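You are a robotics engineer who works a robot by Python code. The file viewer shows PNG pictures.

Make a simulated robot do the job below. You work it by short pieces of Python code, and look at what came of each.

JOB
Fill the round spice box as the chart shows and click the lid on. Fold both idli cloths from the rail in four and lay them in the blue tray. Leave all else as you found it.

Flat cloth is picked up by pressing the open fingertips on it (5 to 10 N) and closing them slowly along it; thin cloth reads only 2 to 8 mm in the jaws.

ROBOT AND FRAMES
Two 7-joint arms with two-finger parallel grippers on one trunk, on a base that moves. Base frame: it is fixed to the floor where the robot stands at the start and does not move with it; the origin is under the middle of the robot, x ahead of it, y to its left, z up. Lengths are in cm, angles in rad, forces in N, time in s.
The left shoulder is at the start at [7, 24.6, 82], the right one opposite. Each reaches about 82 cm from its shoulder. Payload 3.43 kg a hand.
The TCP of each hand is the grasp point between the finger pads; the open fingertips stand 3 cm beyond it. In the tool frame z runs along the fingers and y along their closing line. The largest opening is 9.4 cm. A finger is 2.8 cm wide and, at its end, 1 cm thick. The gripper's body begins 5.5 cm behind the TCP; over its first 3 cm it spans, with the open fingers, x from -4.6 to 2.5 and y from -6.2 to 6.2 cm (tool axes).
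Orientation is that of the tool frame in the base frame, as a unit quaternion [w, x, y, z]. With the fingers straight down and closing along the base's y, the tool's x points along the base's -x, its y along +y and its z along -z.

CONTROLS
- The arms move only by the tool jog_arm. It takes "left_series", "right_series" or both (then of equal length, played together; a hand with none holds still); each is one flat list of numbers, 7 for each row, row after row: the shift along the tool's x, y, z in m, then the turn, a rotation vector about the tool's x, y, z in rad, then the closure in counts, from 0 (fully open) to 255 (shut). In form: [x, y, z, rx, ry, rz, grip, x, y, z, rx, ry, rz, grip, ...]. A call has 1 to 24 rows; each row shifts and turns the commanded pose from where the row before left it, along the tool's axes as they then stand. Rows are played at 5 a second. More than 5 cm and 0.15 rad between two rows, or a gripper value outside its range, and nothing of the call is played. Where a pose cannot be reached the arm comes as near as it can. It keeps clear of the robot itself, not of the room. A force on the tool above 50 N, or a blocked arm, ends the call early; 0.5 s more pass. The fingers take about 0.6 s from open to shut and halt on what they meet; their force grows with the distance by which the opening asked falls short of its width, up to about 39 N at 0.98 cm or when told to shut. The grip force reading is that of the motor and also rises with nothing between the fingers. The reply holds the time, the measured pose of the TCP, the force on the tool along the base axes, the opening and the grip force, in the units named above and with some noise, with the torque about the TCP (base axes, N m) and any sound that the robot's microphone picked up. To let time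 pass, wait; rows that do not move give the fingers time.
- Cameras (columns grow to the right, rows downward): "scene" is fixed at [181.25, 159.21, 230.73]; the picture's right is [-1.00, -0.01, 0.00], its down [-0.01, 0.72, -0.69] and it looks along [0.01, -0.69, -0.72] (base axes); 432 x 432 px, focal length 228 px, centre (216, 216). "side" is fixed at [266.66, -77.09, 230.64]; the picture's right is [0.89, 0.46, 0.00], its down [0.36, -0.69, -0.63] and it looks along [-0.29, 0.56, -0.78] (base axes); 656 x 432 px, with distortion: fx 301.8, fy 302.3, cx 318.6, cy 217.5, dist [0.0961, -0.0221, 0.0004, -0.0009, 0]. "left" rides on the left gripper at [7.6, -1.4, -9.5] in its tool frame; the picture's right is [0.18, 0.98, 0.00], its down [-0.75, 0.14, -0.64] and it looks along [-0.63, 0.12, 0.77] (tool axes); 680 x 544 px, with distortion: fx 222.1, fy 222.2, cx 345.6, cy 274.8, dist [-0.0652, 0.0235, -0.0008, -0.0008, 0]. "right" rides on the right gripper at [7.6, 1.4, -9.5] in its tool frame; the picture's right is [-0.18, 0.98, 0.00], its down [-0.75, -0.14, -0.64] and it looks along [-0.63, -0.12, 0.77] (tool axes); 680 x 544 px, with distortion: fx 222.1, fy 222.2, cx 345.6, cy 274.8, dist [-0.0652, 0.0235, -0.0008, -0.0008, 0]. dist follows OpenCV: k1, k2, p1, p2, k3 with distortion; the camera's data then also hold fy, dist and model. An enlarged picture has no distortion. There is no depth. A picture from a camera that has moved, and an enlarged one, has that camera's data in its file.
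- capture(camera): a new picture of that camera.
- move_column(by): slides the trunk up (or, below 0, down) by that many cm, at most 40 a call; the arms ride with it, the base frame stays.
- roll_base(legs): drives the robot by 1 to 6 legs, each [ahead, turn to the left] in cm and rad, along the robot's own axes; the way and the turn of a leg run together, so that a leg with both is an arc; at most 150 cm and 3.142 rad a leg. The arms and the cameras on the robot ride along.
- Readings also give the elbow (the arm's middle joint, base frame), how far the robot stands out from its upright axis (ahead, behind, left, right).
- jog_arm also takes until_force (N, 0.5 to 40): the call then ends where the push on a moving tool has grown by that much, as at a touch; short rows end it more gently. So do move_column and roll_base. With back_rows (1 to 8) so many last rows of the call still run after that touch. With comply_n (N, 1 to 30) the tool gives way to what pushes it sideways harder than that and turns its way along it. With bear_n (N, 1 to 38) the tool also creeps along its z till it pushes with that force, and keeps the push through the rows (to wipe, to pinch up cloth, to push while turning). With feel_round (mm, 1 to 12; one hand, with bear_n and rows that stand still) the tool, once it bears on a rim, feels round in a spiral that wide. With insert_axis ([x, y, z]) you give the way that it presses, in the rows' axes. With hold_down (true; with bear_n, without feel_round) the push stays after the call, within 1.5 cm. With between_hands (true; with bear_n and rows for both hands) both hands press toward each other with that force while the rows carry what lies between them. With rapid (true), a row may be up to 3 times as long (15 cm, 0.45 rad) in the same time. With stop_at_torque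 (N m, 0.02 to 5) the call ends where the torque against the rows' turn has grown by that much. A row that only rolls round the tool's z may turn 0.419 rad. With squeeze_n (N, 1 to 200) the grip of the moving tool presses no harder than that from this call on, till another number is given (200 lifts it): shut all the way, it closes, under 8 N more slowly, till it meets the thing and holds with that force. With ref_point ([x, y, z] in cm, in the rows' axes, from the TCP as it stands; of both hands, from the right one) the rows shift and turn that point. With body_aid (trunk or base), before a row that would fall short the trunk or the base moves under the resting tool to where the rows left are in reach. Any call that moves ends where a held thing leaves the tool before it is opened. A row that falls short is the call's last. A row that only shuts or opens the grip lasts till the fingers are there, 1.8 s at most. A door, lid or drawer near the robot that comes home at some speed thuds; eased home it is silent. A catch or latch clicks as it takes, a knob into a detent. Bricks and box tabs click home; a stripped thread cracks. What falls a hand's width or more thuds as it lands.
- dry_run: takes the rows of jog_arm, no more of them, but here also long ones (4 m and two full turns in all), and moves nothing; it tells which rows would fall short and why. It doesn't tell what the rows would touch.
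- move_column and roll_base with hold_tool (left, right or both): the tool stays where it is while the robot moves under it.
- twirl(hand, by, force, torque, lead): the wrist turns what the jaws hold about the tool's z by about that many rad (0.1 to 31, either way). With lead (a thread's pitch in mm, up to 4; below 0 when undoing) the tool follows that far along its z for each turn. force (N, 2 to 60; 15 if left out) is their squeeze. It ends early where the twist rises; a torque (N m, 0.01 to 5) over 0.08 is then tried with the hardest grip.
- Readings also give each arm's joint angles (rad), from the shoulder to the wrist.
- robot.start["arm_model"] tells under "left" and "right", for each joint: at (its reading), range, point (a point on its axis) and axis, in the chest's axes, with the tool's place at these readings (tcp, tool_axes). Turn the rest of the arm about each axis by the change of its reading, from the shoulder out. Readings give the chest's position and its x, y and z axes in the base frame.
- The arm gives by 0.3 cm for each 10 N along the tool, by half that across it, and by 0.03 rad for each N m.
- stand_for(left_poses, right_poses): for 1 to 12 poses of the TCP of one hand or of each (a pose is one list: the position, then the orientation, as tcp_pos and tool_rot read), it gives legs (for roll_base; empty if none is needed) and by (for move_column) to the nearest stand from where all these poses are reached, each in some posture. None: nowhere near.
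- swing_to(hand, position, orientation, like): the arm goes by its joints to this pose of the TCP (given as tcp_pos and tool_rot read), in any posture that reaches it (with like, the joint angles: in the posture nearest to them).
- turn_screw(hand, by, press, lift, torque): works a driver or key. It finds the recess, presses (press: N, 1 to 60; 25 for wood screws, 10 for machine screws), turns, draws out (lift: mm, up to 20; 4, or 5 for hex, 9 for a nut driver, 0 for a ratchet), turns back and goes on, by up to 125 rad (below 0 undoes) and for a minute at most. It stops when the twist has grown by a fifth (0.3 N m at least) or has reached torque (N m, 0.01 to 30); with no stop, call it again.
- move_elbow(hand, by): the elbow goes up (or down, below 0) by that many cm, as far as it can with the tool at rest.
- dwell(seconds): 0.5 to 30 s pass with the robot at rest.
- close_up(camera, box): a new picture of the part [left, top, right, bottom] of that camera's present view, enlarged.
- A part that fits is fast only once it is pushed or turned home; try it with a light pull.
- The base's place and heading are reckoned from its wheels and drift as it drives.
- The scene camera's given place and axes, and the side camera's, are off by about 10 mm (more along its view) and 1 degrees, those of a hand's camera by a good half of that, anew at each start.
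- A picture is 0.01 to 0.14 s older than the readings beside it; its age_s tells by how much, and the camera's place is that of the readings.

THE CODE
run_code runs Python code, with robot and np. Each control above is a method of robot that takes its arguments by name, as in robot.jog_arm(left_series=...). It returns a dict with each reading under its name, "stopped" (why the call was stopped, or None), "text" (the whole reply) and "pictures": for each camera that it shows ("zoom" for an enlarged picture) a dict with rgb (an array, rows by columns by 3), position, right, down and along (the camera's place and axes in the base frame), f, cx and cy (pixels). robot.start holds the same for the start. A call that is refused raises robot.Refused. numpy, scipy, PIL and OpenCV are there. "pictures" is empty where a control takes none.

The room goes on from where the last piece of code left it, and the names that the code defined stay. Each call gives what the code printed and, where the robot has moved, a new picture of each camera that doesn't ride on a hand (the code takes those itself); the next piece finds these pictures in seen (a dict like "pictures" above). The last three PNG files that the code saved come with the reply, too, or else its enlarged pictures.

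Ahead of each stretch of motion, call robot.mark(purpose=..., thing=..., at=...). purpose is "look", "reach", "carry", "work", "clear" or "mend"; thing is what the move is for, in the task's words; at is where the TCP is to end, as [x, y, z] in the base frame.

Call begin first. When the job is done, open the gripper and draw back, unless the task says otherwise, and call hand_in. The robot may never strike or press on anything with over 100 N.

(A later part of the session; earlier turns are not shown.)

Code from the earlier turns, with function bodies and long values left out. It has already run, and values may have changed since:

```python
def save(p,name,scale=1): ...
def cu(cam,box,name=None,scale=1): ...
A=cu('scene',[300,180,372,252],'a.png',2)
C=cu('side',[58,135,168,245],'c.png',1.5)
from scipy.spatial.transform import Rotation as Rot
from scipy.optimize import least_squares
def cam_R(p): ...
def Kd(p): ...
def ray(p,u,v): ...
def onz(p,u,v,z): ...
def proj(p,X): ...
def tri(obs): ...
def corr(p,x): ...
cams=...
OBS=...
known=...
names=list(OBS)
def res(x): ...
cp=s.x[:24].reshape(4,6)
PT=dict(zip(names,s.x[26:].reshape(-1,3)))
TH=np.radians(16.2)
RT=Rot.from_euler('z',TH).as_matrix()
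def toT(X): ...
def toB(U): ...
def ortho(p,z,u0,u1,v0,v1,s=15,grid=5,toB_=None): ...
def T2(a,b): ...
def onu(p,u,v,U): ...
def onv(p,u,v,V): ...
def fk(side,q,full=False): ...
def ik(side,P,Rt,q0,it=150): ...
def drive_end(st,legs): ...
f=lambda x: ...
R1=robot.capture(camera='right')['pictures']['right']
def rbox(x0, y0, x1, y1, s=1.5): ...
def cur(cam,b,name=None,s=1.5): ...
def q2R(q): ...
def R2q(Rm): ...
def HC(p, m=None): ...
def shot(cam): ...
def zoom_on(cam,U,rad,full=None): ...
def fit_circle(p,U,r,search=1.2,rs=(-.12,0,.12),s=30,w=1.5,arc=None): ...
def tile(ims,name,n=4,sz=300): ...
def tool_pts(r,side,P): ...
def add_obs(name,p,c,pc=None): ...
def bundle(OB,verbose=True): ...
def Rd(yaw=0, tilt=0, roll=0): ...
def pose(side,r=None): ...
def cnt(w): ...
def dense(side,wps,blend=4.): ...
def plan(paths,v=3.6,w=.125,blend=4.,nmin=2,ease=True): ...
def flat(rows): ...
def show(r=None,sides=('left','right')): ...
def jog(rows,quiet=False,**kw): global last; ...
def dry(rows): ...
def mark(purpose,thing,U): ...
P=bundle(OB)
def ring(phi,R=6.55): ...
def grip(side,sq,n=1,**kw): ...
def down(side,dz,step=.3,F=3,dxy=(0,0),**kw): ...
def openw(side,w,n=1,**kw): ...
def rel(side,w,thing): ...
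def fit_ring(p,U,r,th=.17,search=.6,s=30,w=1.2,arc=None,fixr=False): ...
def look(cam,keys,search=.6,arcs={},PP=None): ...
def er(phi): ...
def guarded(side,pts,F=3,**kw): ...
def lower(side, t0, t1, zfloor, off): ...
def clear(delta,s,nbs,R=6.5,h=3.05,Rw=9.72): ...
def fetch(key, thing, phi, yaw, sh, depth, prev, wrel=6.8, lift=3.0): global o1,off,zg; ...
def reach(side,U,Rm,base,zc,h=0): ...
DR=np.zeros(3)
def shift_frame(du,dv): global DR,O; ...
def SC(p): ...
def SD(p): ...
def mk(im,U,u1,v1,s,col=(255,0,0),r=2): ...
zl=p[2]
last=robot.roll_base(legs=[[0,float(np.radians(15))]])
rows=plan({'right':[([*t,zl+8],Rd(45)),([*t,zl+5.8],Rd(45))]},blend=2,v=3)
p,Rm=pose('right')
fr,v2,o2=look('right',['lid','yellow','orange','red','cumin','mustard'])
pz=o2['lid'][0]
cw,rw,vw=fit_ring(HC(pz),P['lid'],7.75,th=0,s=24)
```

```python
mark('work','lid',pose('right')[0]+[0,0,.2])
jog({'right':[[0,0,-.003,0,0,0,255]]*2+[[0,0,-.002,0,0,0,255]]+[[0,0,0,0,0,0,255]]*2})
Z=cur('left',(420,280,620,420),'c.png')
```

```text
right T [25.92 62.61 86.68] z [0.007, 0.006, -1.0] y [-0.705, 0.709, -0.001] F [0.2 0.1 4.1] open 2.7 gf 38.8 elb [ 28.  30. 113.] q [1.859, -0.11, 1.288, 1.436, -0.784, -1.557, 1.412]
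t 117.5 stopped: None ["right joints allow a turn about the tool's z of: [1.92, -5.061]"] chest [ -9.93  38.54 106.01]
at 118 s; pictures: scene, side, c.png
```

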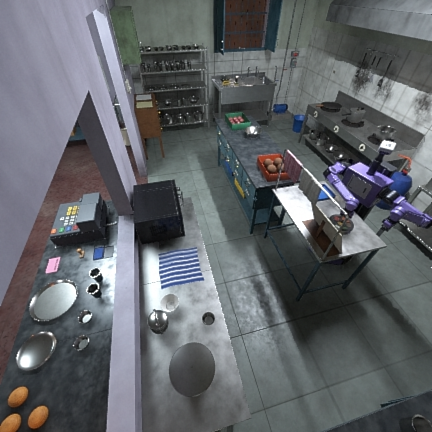

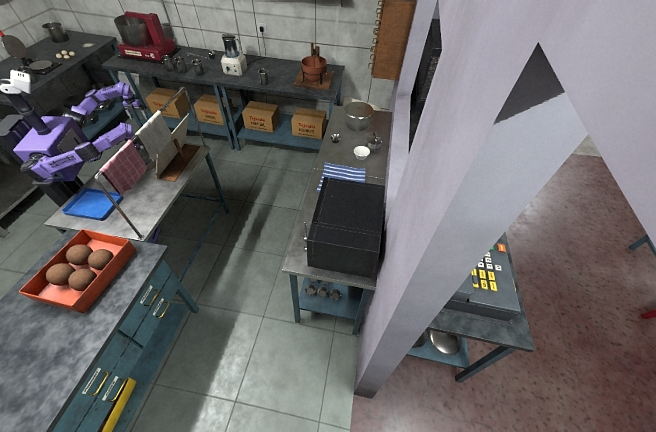

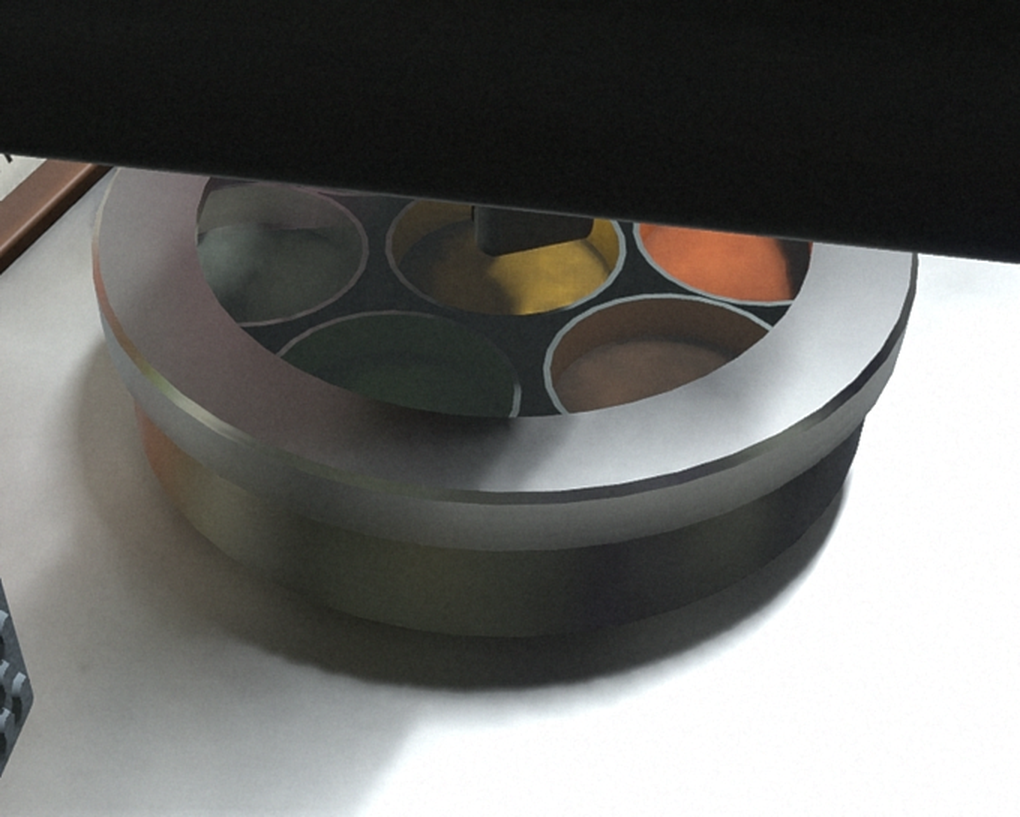

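```python
jog({'right':[[0,0,-.002,0,0,0,255]]*2+[[0,0,0,0,0,0,255]]*2})
Z=cur('left',(420,280,620,420),'c.png')
```

```text
right T [25.92 62.61 86.69] z [0.005, 0.005, -1.0] y [-0.705, 0.709, 0.0] F [-0.3  1.2 -5.1] open 2.7 gf 38.6 elb [ 28.  30. 113.] q [1.862, -0.11, 1.288, 1.44, -0.78, -1.555, 1.412]
t 118.4 stopped: None ["right joints allow a turn about the tool's z of: [1.92, -5.061]"] chest [ -9.87  38.6  106.01]
at 118 s; pictures: scene, side, c.png
```

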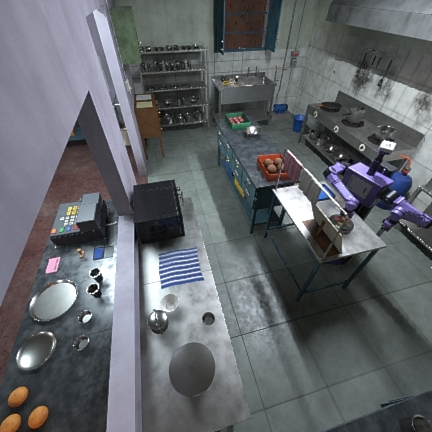

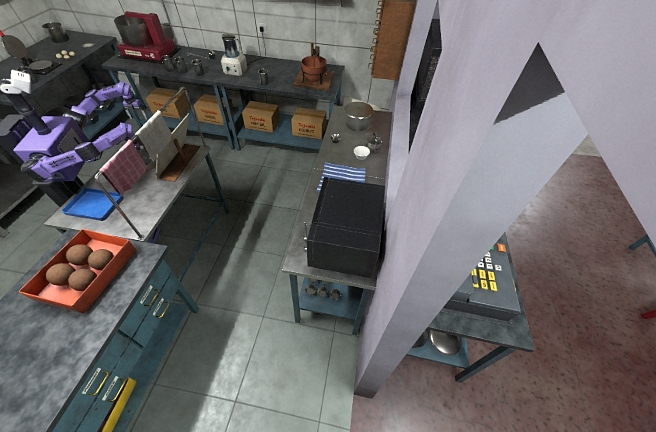

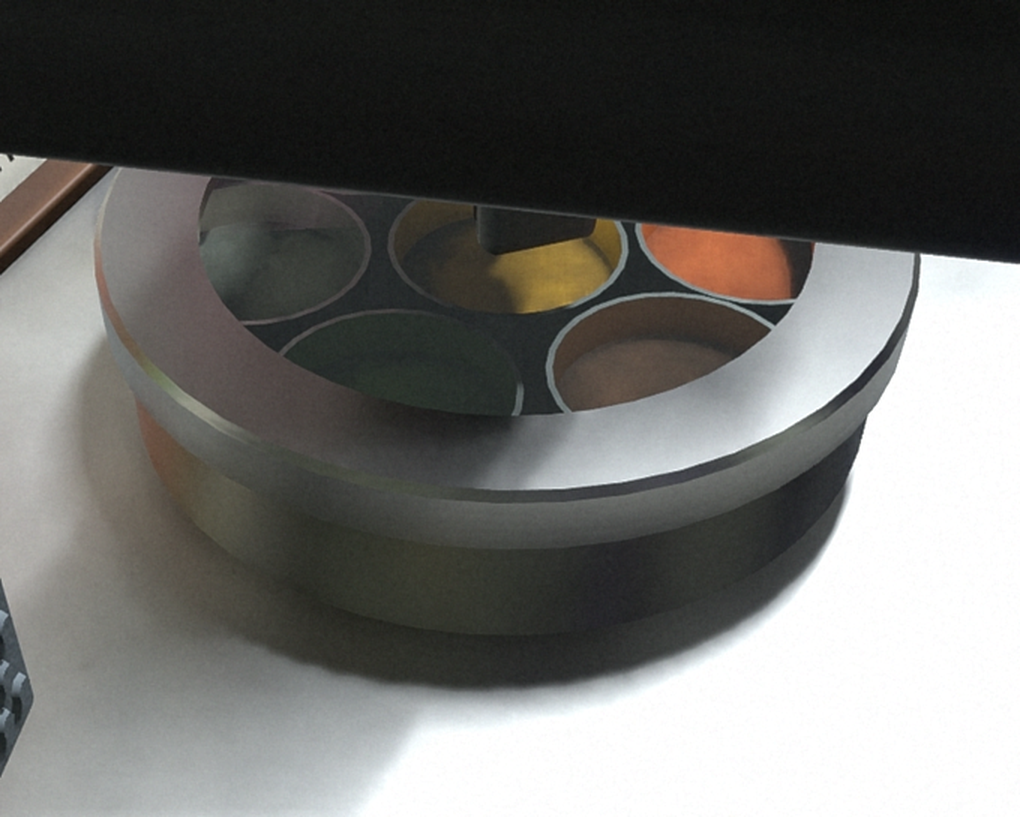

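```python
KN={'green':[52.13,38.5,81.74],'red':[41.7,35.33,81.74],'mustard':[6.05,36.04,81.74],'orange':[7.48,61.62,81.74],'cumin':[6.02,48.27,81.74],'yellow':[28.38,40.66,81.74],'white':[16.33,40.88,81.74]}
nm2=[n for n in names if n not in known]
def res2(x):
    c=x[:12].reshape(2,6); Pp=x[12:].reshape(-1,3); r=[]
    for i,n in enumerate(nm2):
        for cc,u,v in OBS[n]:
            p,k,s=cams[cc]
            if k<2: r+=list((proj(corr(p,c[k]),toB(Pp[i]))[0]-np.array([u+.5,v+.5])/s)/1.0)
        if n in KN: r+=list((Pp[i]-KN[n])/.05)
        if n in('tNR','tNL','tFR'): r.append((Pp[i,2]-77.75)/.1)
        if n=='knob': r+=list((Pp[i]-[46.96,18.08,81.9])/[.1,.1,.3])
    for n in known:
        for cc,u,v in OBS[n]:
            p,k,s=cams[cc]; r+=list((proj(corr(p,c[k]),np.array(known[n])+DR+RT@[.35,-.3,0])[0]-np.array([u+.5,v+.5])/s)/3)
    for k in range(2): r+=list(c[k,:3]/.015)+list(c[k,3:]/1.2)
    return np.array(r)
s=least_squares(res2,np.r_[np.ravel(cp[:2]),np.ravel([toT(PT[n]) for n in nm2])]); c2=s.x[:12].reshape(2,6); print(s.cost)
DR=np.zeros(3)
def SC(p): q=corr(p,c2[0]); q['position']=q['position']+DR; return q
def SD(p): q=corr(p,c2[1]); q['position']=q['position']+DR; return q
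for n,X in zip(nm2,s.x[12:].reshape(-1,3)): print(n,X)
W1=cu('scene',[272,148,322,198],'a.png',2.4); W2=cu('side',[85,130,160,205],'b.png',1.6); W3=cu('side',[120,100,195,175],'c.png',1.6)
```

```text
20.191503390900582
knob [47.   18.11 81.69]
green [52.14 38.5  81.75]
red [41.7  35.33 81.74]
footR [59.66  1.5  77.98]
mustard [ 6.04 36.05 81.75]
tNR [ 0.44 -0.36 77.73]
tNL [ 0.44 91.44 77.75]
tFR [62.49 -0.23 77.75]
easel [55.61 49.23 78.27]
easelL [55.72 88.95 78.37]
chartTL [ 55.24  90.11 105.48]
pinkTR [ 60.06   6.02 126.9 ]
pinkTL [ 59.58  30.12 126.64]
pinkBL [ 59.94  29.68 107.5 ]
pinkBR [ 60.27   6.95 108.29]
whiteTR [ 59.94  35.14 126.7 ]
whiteTL [ 59.89  58.81 126.82]
whiteBR [ 60.68  35.67 107.82]
orange [ 7.47 61.63 81.74]
cumin [ 6.01 48.28 81.74]
yellow [28.37 40.67 81.74]
white [16.35 40.85 81.75]
at 118 s; pictures: a.png, b.png, c.png
```

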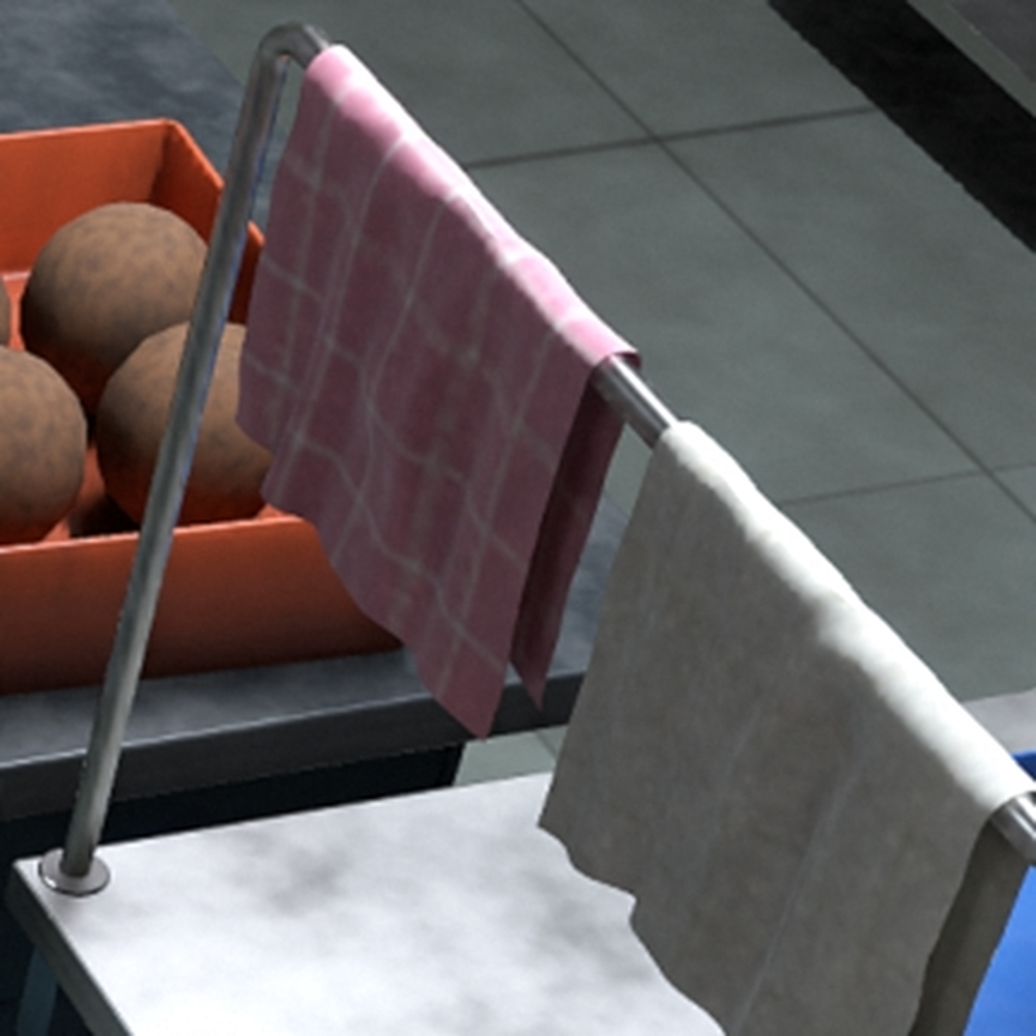

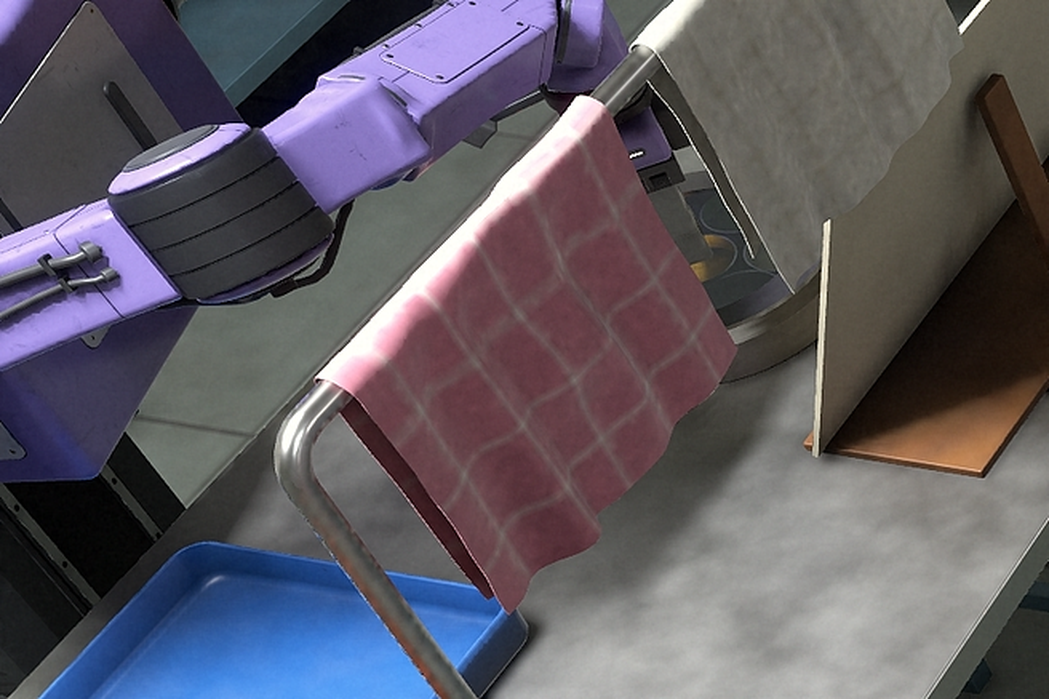

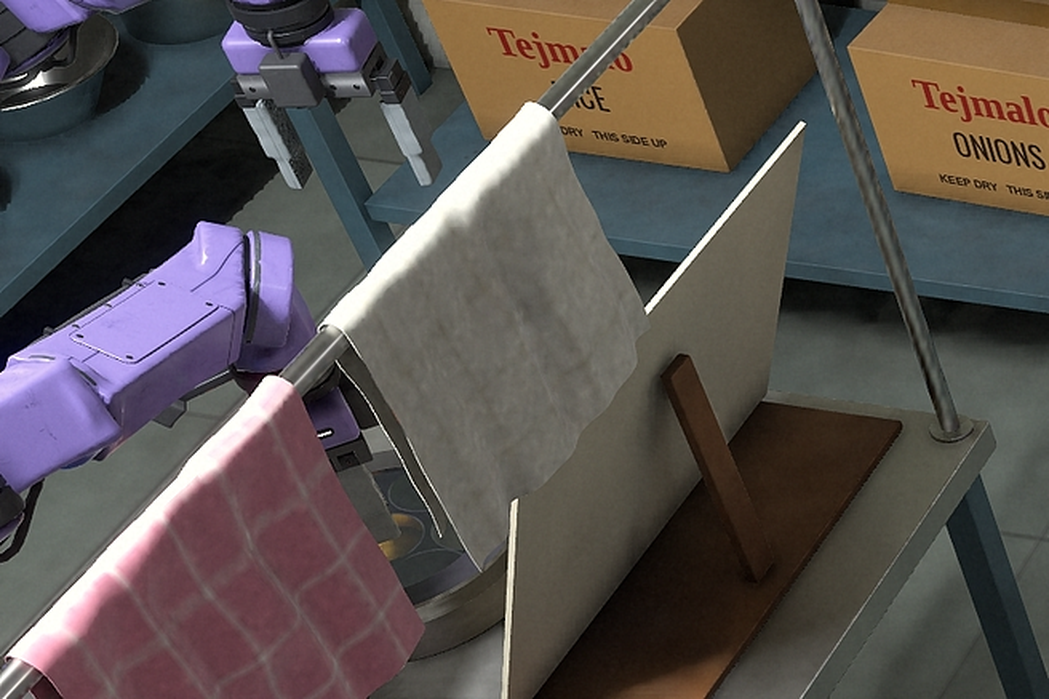

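```python
R1s=dict(R1); R1s['position']=np.array(R1['position'])+RT@[.33,.04,0]
save(np.hstack([ortho(HC(R1s),z,2,37,5,35,20,grid=5) for z in(78.1,81.0)]),'a.png')
def T3(a,b): X,e=tri([a,b]); return toT(X),e
print('pink far BL',T3((SC(W1),486/2.4,738/2.4),(SD(W2),737/1.6,347/1.6)))
print('pink far BR',T3((SC(W1),237/2.4,420/2.4),(SD(W2),508/1.6,614/1.6)))
print('white far BR',T3((SC(W1),539/2.4,824/2.4),(SD(W3),481/1.6,571/1.6)))
print('pink top R',T3((SC(W1),335/2.4,46/2.4),(SD(W2),321/1.6,378/1.6)))
print('pink top L',T3((SC(W1),622/2.4,352/2.4),(SD(W2),585/1.6,96/1.6)))
print('white top R',T3((SC(W1),683/2.4,421/2.4),(SD(W3),325/1.6,325/1.6)))
print('white top L',T3((SC(W1),1024/2.4,793/2.4),(SD(W3),531/1.6,102/1.6)))
for V in(29.4,30,30.6): print('pink near BL',onv(SC(W1),541/2.4,708/2.4,V))
for V in(6,6.6,7.2): print('pink near BR',onv(SD(W2),490/1.6,598/1.6,V))
for V in(35,35.6,36.2): print('white near BR',onv(SD(W3),441/1.6,538/1.6,V))
print('tray corners',T3((SC(A),430/2,185/2),(SD(C),330/1.5,317/1.5)))
```

```text
pink far BL (array([ 60.29,  30.14, 108.01]), [0.01, 0.01])
pink far BR (array([ 60.31,   6.51, 108.52]), [0.05, 0.05])
white far BR (array([ 60.8 ,  35.74, 107.82]), [0.0, 0.0])
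pink top R (array([ 59.69,   5.86, 126.84]), [0.04, 0.04])
pink top L (array([ 59.47,  30.02, 126.77]), [0.05, 0.05])
white top R (array([ 59.64,  34.98, 126.8 ]), [0.03, 0.03])
white top L (array([ 59.58,  58.63, 126.8 ]), [0.18, 0.18])
pink near BL [ 57.48  29.4  108.51]
pink near BL [ 57.95  30.   109.04]
pink near BL [ 58.43  30.6  109.57]
pink near BR [ 60.47   6.   110.42]
pink near BR [ 59.65   6.6  109.63]
pink near BR [ 58.84   7.2  108.83]
white near BR [ 59.87  35.   110.94]
white near BR [ 59.25  35.6  110.34]
white near BR [ 58.63  36.2  109.75]
tray corners (array([ 7.54, 28.19, 81.85]), [0.07, 0.07])
at 118 s; pictures: a.png
```

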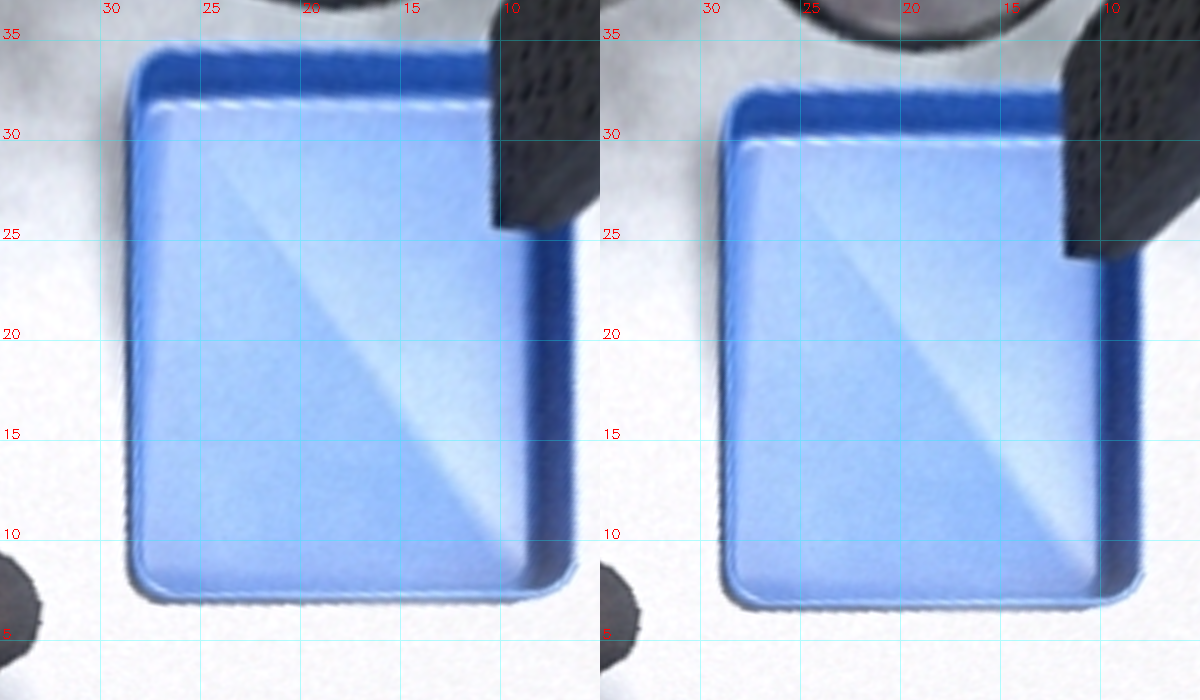

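```python
def Rv(t): return Rot.from_euler('y',-t,degrees=True).as_matrix()      # lean so that the fingers point ahead
def Ru(t): return Rot.from_euler('x',t,degrees=True).as_matrix()       # lean so that the fingers point to the left
def Rz_(t): return Rot.from_euler('z',t,degrees=True).as_matrix()
RAIL=np.array([59.6,125.7])
def pinchR(side,tau,lean=0): return Rv(tau)@Ru(lean)@Rd(-90 if side=='left' else 90)
def pinchP(v,Rm,depth): return np.array([RAIL[0],v,RAIL[1]])-Rm[:,2]*(3-depth)
rng=np.random.default_rng(0)
def feas(side,U,Rm,base,h,zc,q0=None,tries=4):
    Rb=Rz_(h); Pc=Rb.T@(np.array(U)-[*base,zc]); Rc=Rb.T@Rm
    q0=np.array(last[side+'_joint angles']) if q0 is None else q0
    for i in range(tries):
        q,e1,e2=ik(side,Pc,Rc,q0+(rng.normal(0,.5,7) if i else 0),80)
        if e1<.05 and e2<.003: return q
    return None
for base,h in(((-10,38.5),-15),((-10,38.5),-25),((-6,37.4),-15),((-3,36.6),-15),((-10,38.5),0),((-6,37.4),0),((-3,36.6),0),((-10,38.5),10),((-3,36.6),-8)):
    out=[]
    for side,v in(('left',26.5),('right',9.5),('left',55.2),('right',38.5)):
        for tau in range(0,70,5):
            Rm=pinchR(side,tau); U=pinchP(v,Rm,-2)
            if reach(side,U,Rm,base,125.5,h)<61.5 and feas(side,U,Rm,base,h,125.5,tries=2) is not None: break
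        out.append(tau)
    print(base,h,'least lean: pink L,R; white L,R',out)
```

```text
(-10, 38.5) -15 least lean: pink L,R; white L,R [25, 30, 5, 45]
(-10, 38.5) -25 least lean: pink L,R; white L,R [15, 40, 0, 65]
(-6, 37.4) -15 least lean: pink L,R; white L,R [15, 20, 0, 35]
(-3, 36.6) -15 least lean: pink L,R; white L,R [10, 15, 0, 30]
(-10, 38.5) 0 least lean: pink L,R; white L,R [45, 15, 20, 30]
(-6, 37.4) 0 least lean: pink L,R; white L,R [35, 10, 10, 20]
(-3, 36.6) 0 least lean: pink L,R; white L,R [25, 0, 0, 15]
(-10, 38.5) 10 least lean: pink L,R; white L,R [65, 10, 30, 20]
(-3, 36.6) -8 least lean: pink L,R; white L,R [20, 10, 0, 25]
at 118 s; pictures: none, as the robot has not moved
```

```python
p0,_=pose('right'); mark('clear','lid',p0+[0,-6,9])
jog({'right':[[0,0,.002,0,0,0,255],[0,0,0,0,0,0,cnt(4.4)],[0,0,0,0,0,0,cnt(4.4)]]},quiet=True)
jog(plan({'right':[(p0+[0,0,4],None,4.4),(p0+[0,-6,9],Rd(60),4.4)]},blend=3,v=3))
fr=shot('right'); save(np.rot90(fr['rgb'],2),'a.png',1.5)
P['lid']=np.array([26.0,62.6,83.0]); pz=zoom_on('right',P['lid'],12,fr); print(fit_ring(HC(pz),P['lid'],7.75,th=0,s=24)[:2])
mark('reach','pink idli cloth',[55,18,132])
last=robot.move_column(by=19.5); print(last['stopped'])
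last=robot.roll_base(legs=[[0,float(np.radians(-36))]]); show(); print(last['robot x, y, heading'],np.degrees(last['robot x, y, heading'][2]-TH))
fl=shot('left'); fr=shot('right'); save(np.rot90(fl['rgb'],2),'b.png',1.5); save(np.rot90(fr['rgb'],2),'c.png',1.5)
```

```text
right T [25.97 56.6  95.58] z [0.002, 0.005, -1.0] y [-0.867, 0.498, 0.001] F [-0.4  0.1 -0.1] open 4.4 gf 0.1 elb [ 29.  23. 117.] q [1.988, 0.126, 1.426, 1.665, -0.632, -1.738, 1.241]
t 120.9 stopped: None ["right joints allow a turn about the tool's z of: [2.618, -5.061]"] chest [ -9.9   38.54 106.04]
(array([26.11, 62.65, 83.  ]), np.float64(7.766983929979752))
None
left T [ 39.79  64.84 118.41] z [0.002, -0.004, -1.0] y [0.933, -0.361, 0.003] F [-0.3 -0.3  0.4] open 9.1 gf 0.0 elb [ 17.  86. 124.] q [2.656, 1.663, 0.89, 2.082, -0.41, -2.557, -0.075]
right T [ 29.73  31.93 115.1 ] z [0.002, 0.002, -1.0] y [-0.407, 0.913, 0.001] F [-0.3 -0.4  0.1] open 4.4 gf 0.0 elb [ 13.   3. 137.] q [1.979, 0.126, 1.433, 1.663, -0.634, -1.749, 1.25]
t 126.5 stopped: None [] chest [ -9.87  38.49 125.56]
[47.48, -14.09, -0.077] -20.61177502250734
at 126 s; pictures: scene, side, a.png, b.png, c.png
```

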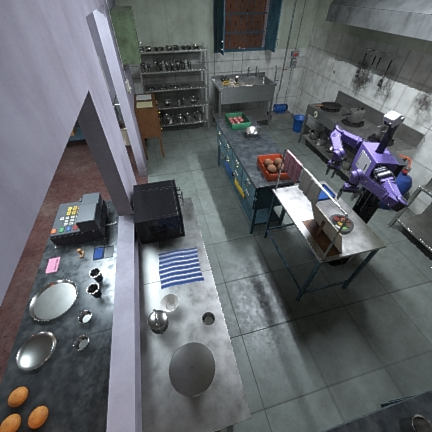

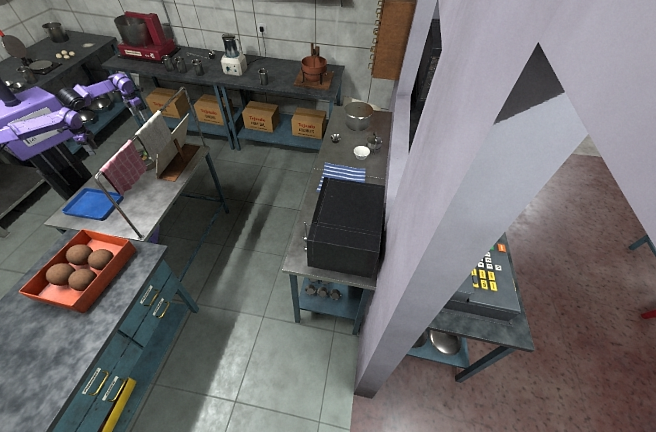

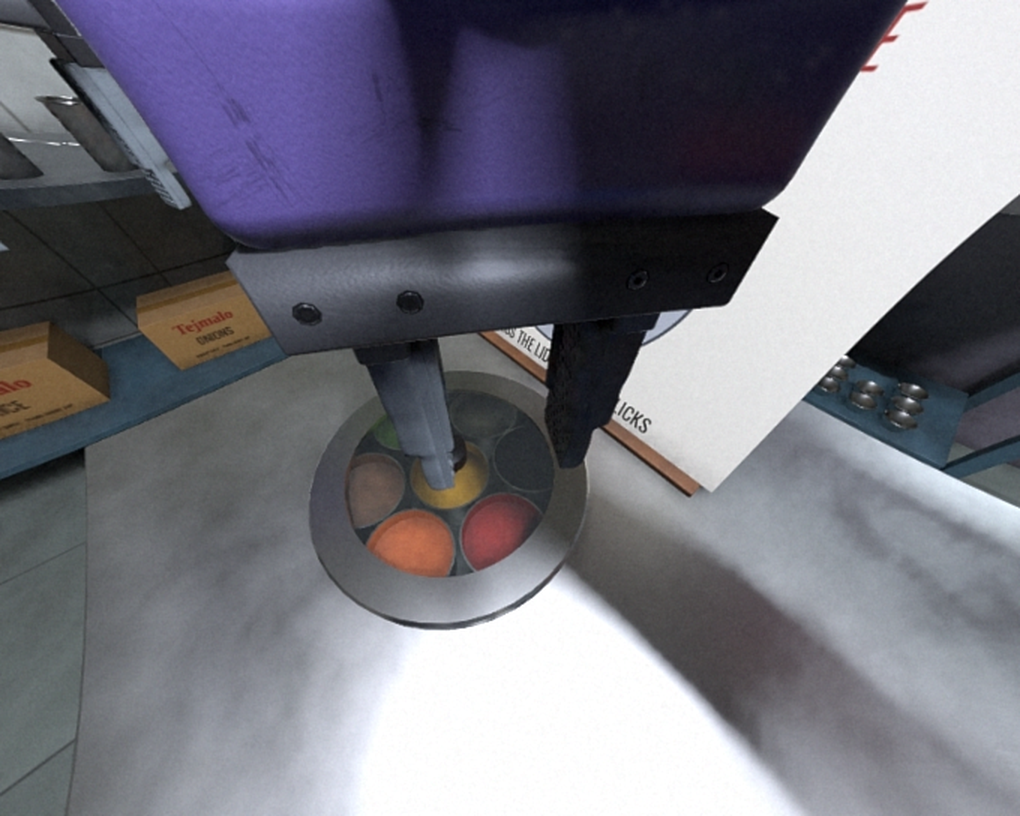

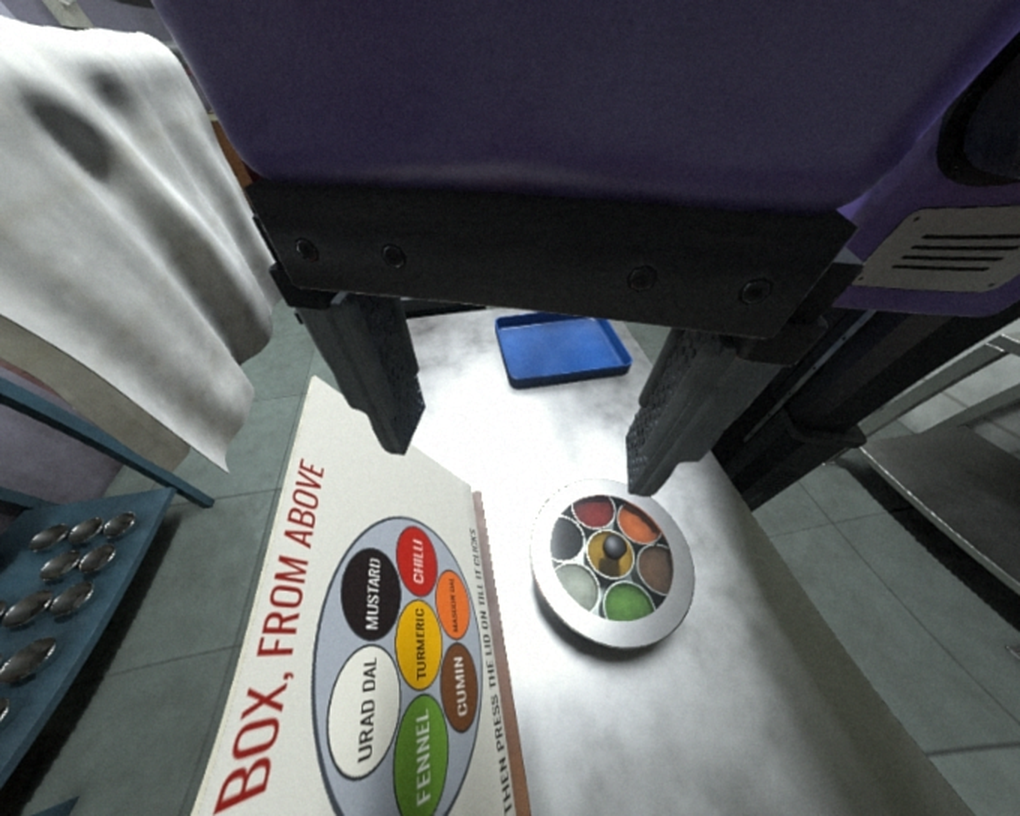

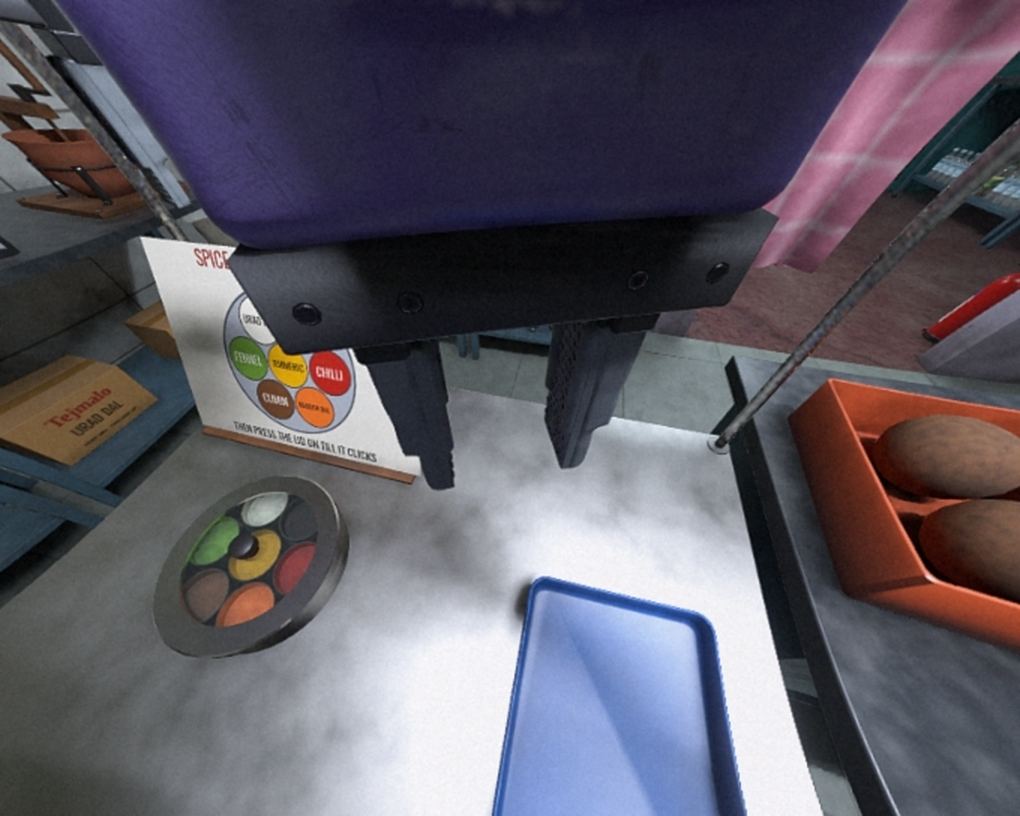

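```python
for cam,f in(('left',fl),('right',fr)):
    pz=zoom_on(cam,P['lid'],12,f); print(cam,fit_ring(HC(pz),P['lid'],7.75,th=0,s=24,search=1)[:2])
WL=cur('left',(60,270,330,500),'a.png'); WL['cam']='left'
W4=cu('scene',[290,165,340,215],'b.png',2.2)
tau=36
def prepose(v,side,depth): Rm=pinchR(side,tau); return pinchP(v,Rm,depth),Rm
pl,Rl=prepose(27.6,'left',-4.5); pr,Rr=prepose(8.3,'right',-4.5); print(pl,pr)
rows=plan({'left':[(pl+[-5,6,0],Rl,4.4),(pl,Rl,4.4)],'right':[(pr+[-6,3,-1],Rr,4.4),(pr,Rr,4.4)]},blend=6); dry(rows)
rows2=plan({'left':[(pl+[-5,6,0],Rl,4.4),(pl,Rl,4.4),(prepose(27.6,'left',2)[0],Rl)],'right':[(pr+[-6,3,-1],Rr,4.4),(pr,Rr,4.4),(prepose(8.3,'right',2)[0],Rr)]},blend=6,v=4.5,w=.148); dry(rows2)
```

```text
left (array([26.24, 62.63, 83.  ]), np.float64(7.755999050045223))
right (array([26.23, 62.49, 83.  ]), np.float64(7.786843004448144))
[ 55.19  27.6  131.77] [ 55.19   8.3  131.77]
15 rows: every row is in reach
14 rows: every row is in reach
at 126 s; pictures: scene, side, a.png, b.png
```

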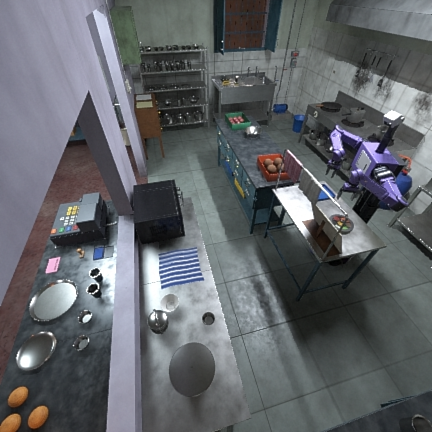

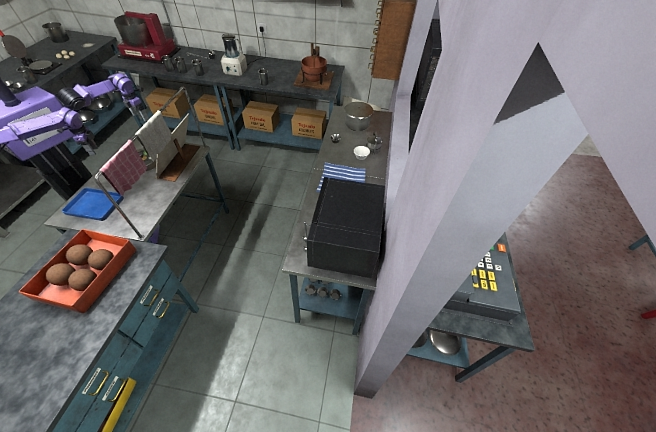

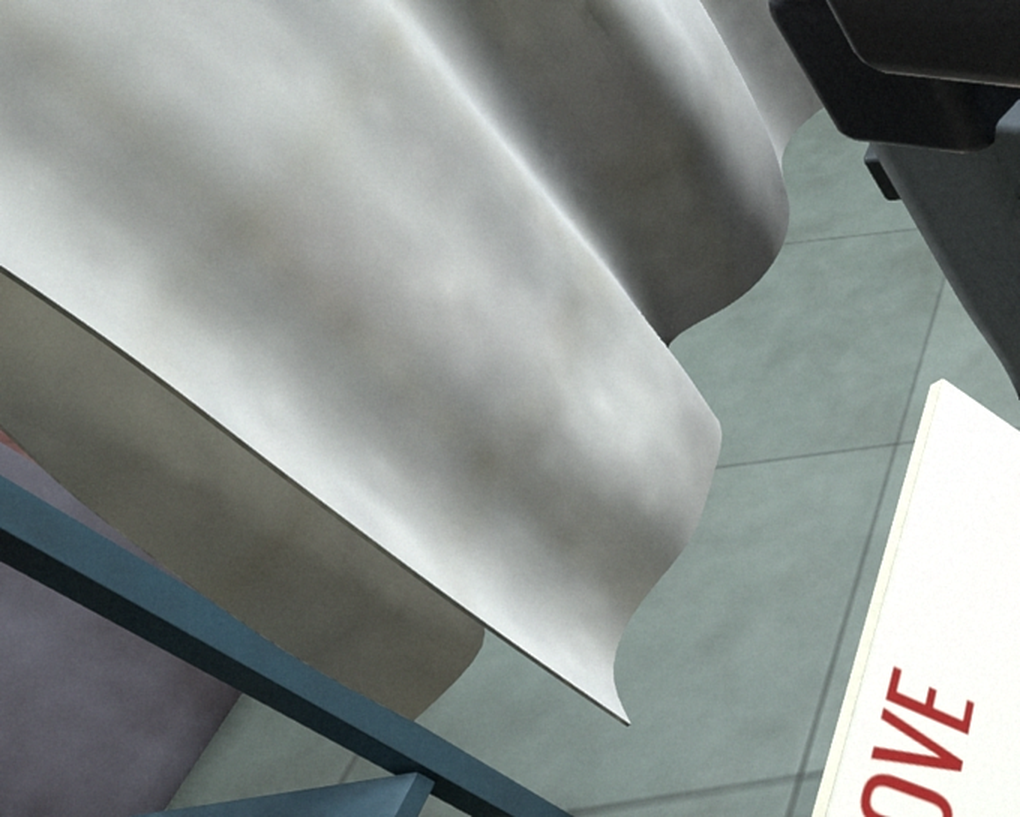

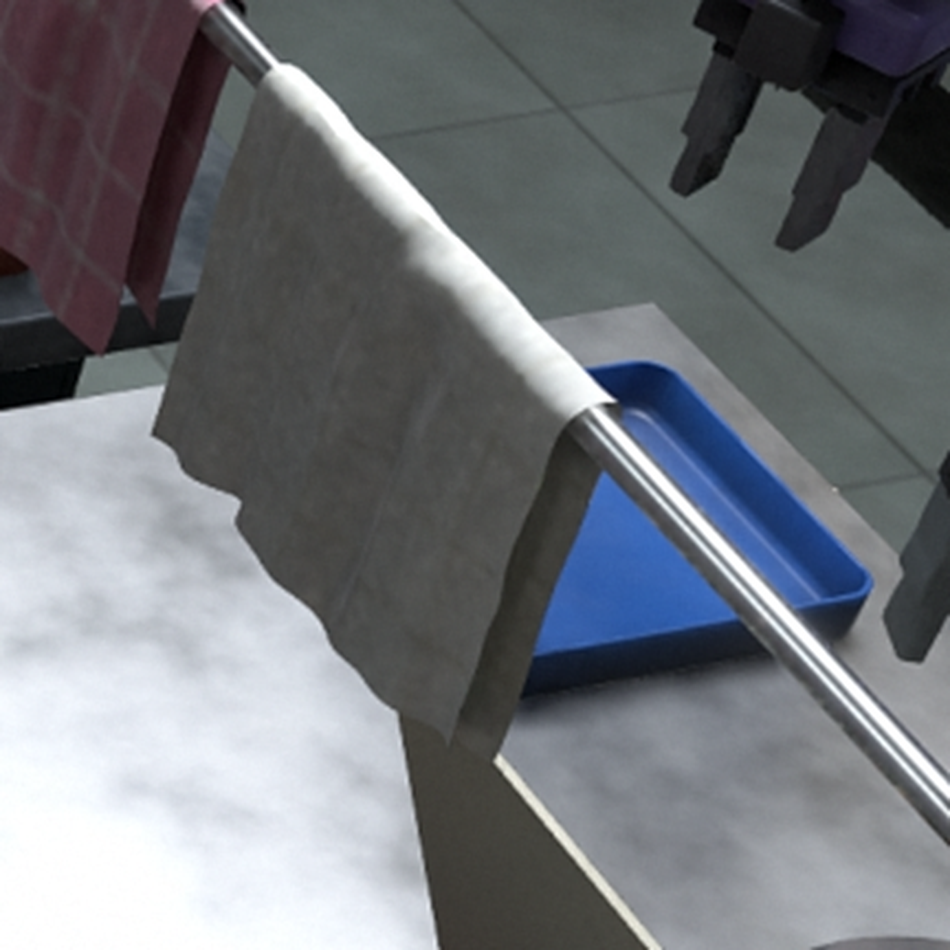

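```python
shift_frame(.12,-.05)
def unrot(p,u,v,s=1.5): h,w=p['rgb'].shape[:2]; return w-u/s,h-v/s
for uv in((485,778),(478,772)): print('white near BL',T3((HC(WL),*unrot(WL,629,724)),(SC(W4),uv[0]/2.2,uv[1]/2.2)))
print('white far BL',T3((SD(W3),650/1.6,327/1.6),(SC(W4),449/2.2,746/2.2)))
print('white near BL by v',onv(HC(WL),*unrot(WL,629,724),58.6),onu(HC(WL),*unrot(WL,629,724),58.5))
rows=plan({'left':[(pl+[-5,6,0],Rl,4.4),(pl,Rl,4.4)],'right':[(pr+[-6,3,-1],Rr,4.4),(pr,Rr,4.4)]},blend=6)
mark('reach','pink idli cloth',pl)
jog(rows)
fl=shot('left'); fr=shot('right'); save(np.rot90(fl['rgb'],2),'b.png',1.5); save(np.rot90(fr['rgb'],2),'c.png',1.5)
W2=cu('side',[85,105,185,205],'a.png',1.6)
```

```text
white near BL (array([ 58.24,  59.19, 107.6 ]), [0.35, 0.35])
white near BL (array([ 58.37,  58.97, 107.57]), [0.19, 0.19])
white far BL (array([ 60.57,  59.33, 109.59]), [0.01, 0.01])
white near BL by v [ 58.67  58.6  107.35] [ 58.5   58.74 107.55]
left T [ 55.09  27.65 131.82] z [0.589, -0.004, -0.808] y [0.808, 0.004, 0.589] F [ 1.5  0.4 -1.5] open 4.62 gf 0.0 elb [ 28.  57. 143.] q [2.278, 0.309, 1.129, 1.234, -0.963, -1.655, 0.119]
right T [ 55.13   8.34 131.78] z [0.587, -0.001, -0.81] y [-0.81, -0.003, -0.587] F [-0.4 -0.6 -0.1] open 4.4 gf 0.2 elb [ 14.   3. 134.] q [1.826, 0.126, 1.883, 0.747, -1.318, -1.658, -0.806]
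t 130.0 stopped: None ["left joints allow a turn about the tool's z of: [3.316, -3.491]", "right joints allow a turn about the tool's z of: [3.84, -2.094]"] chest [-10.02  38.59 125.57]
at 130 s; pictures: scene, side, b.png, c.png, a.png
```

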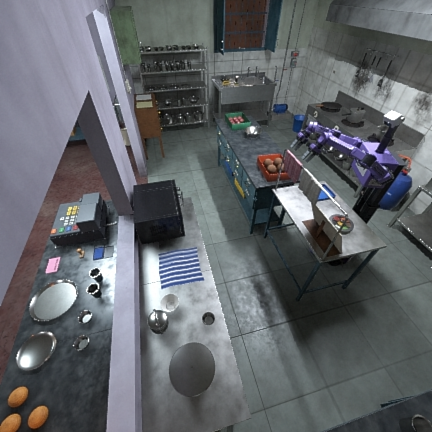

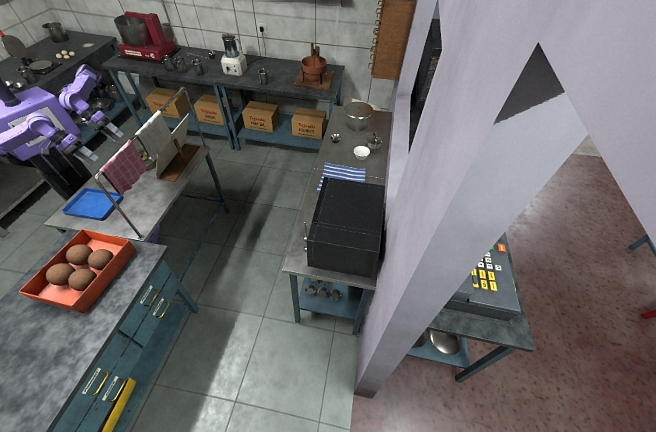

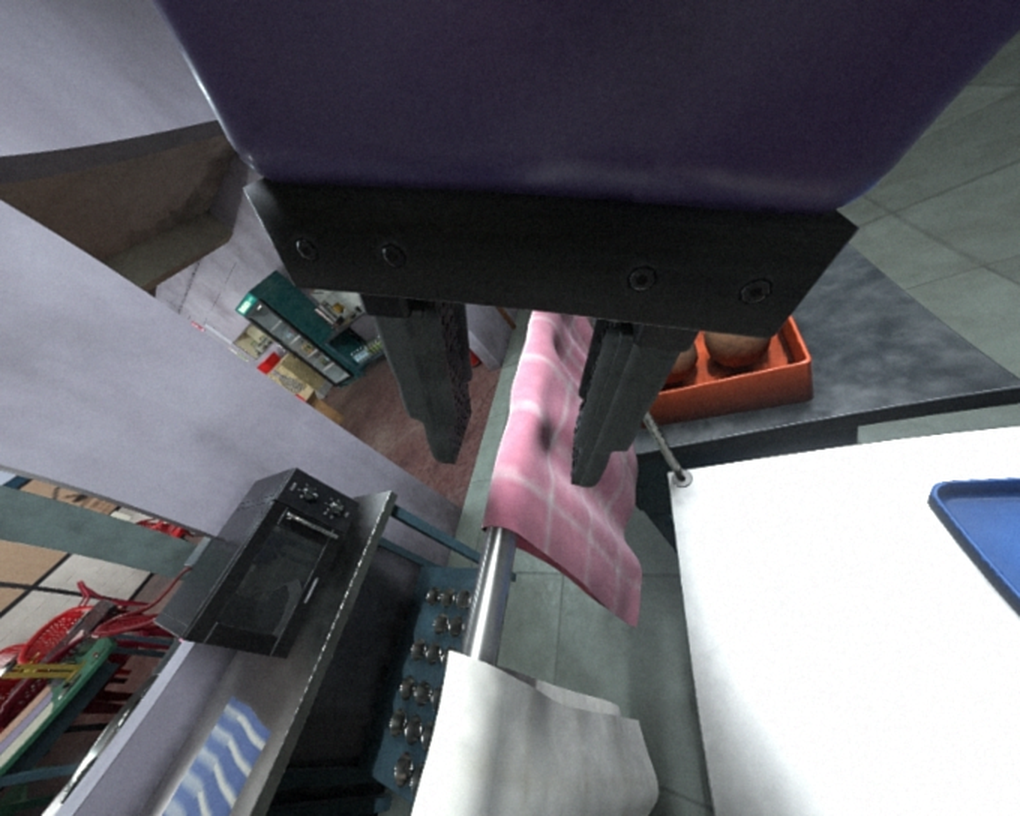

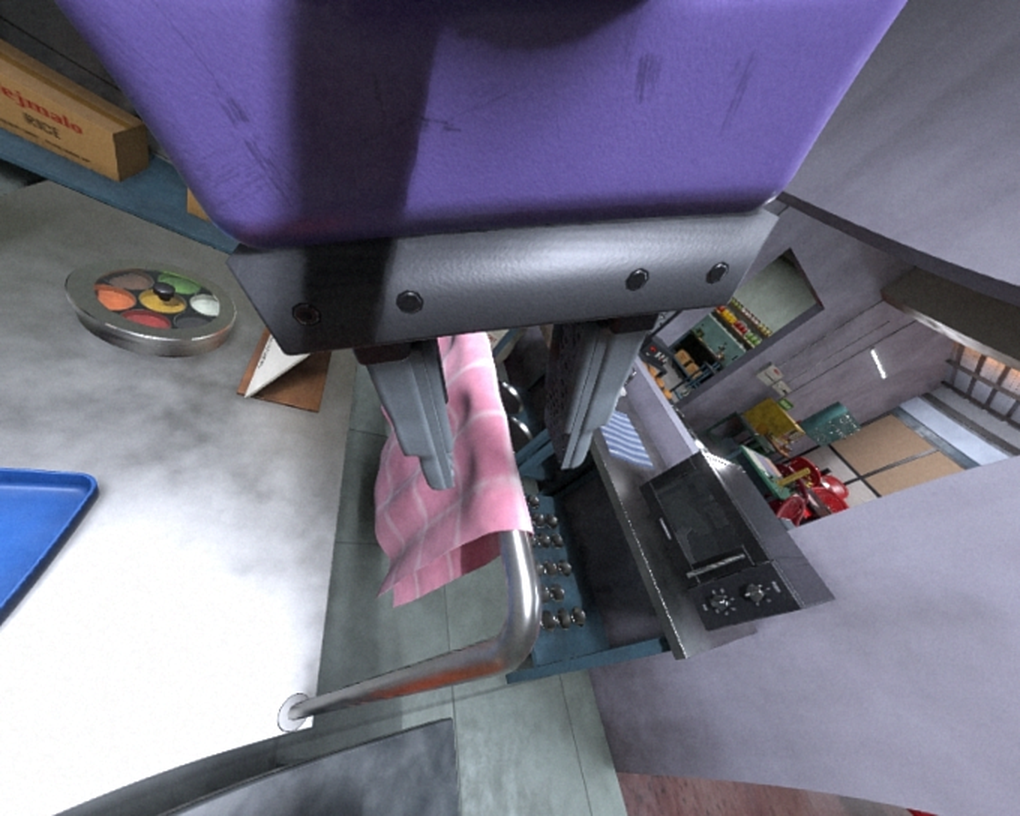

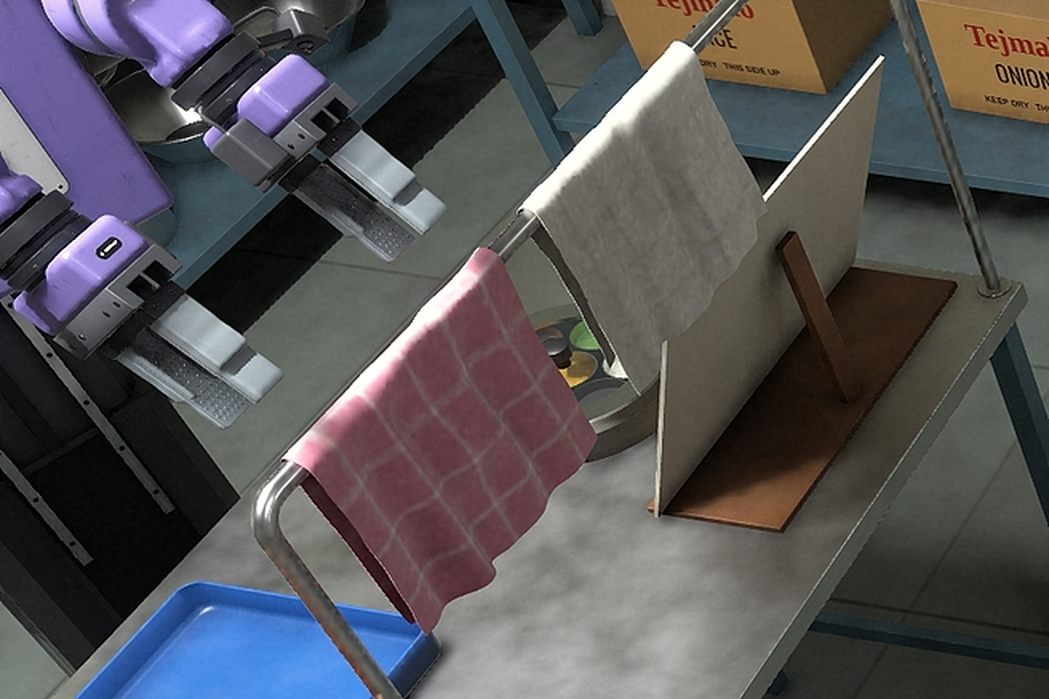

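```python
ZL=cur('left',(420,470,700,750),'a.png'); ZL['cam']='left'
ZRt=cur('right',(340,450,620,690),'b.png'); ZRt['cam']='right'
```

```text
at 130 s; pictures: a.png, b.png
```

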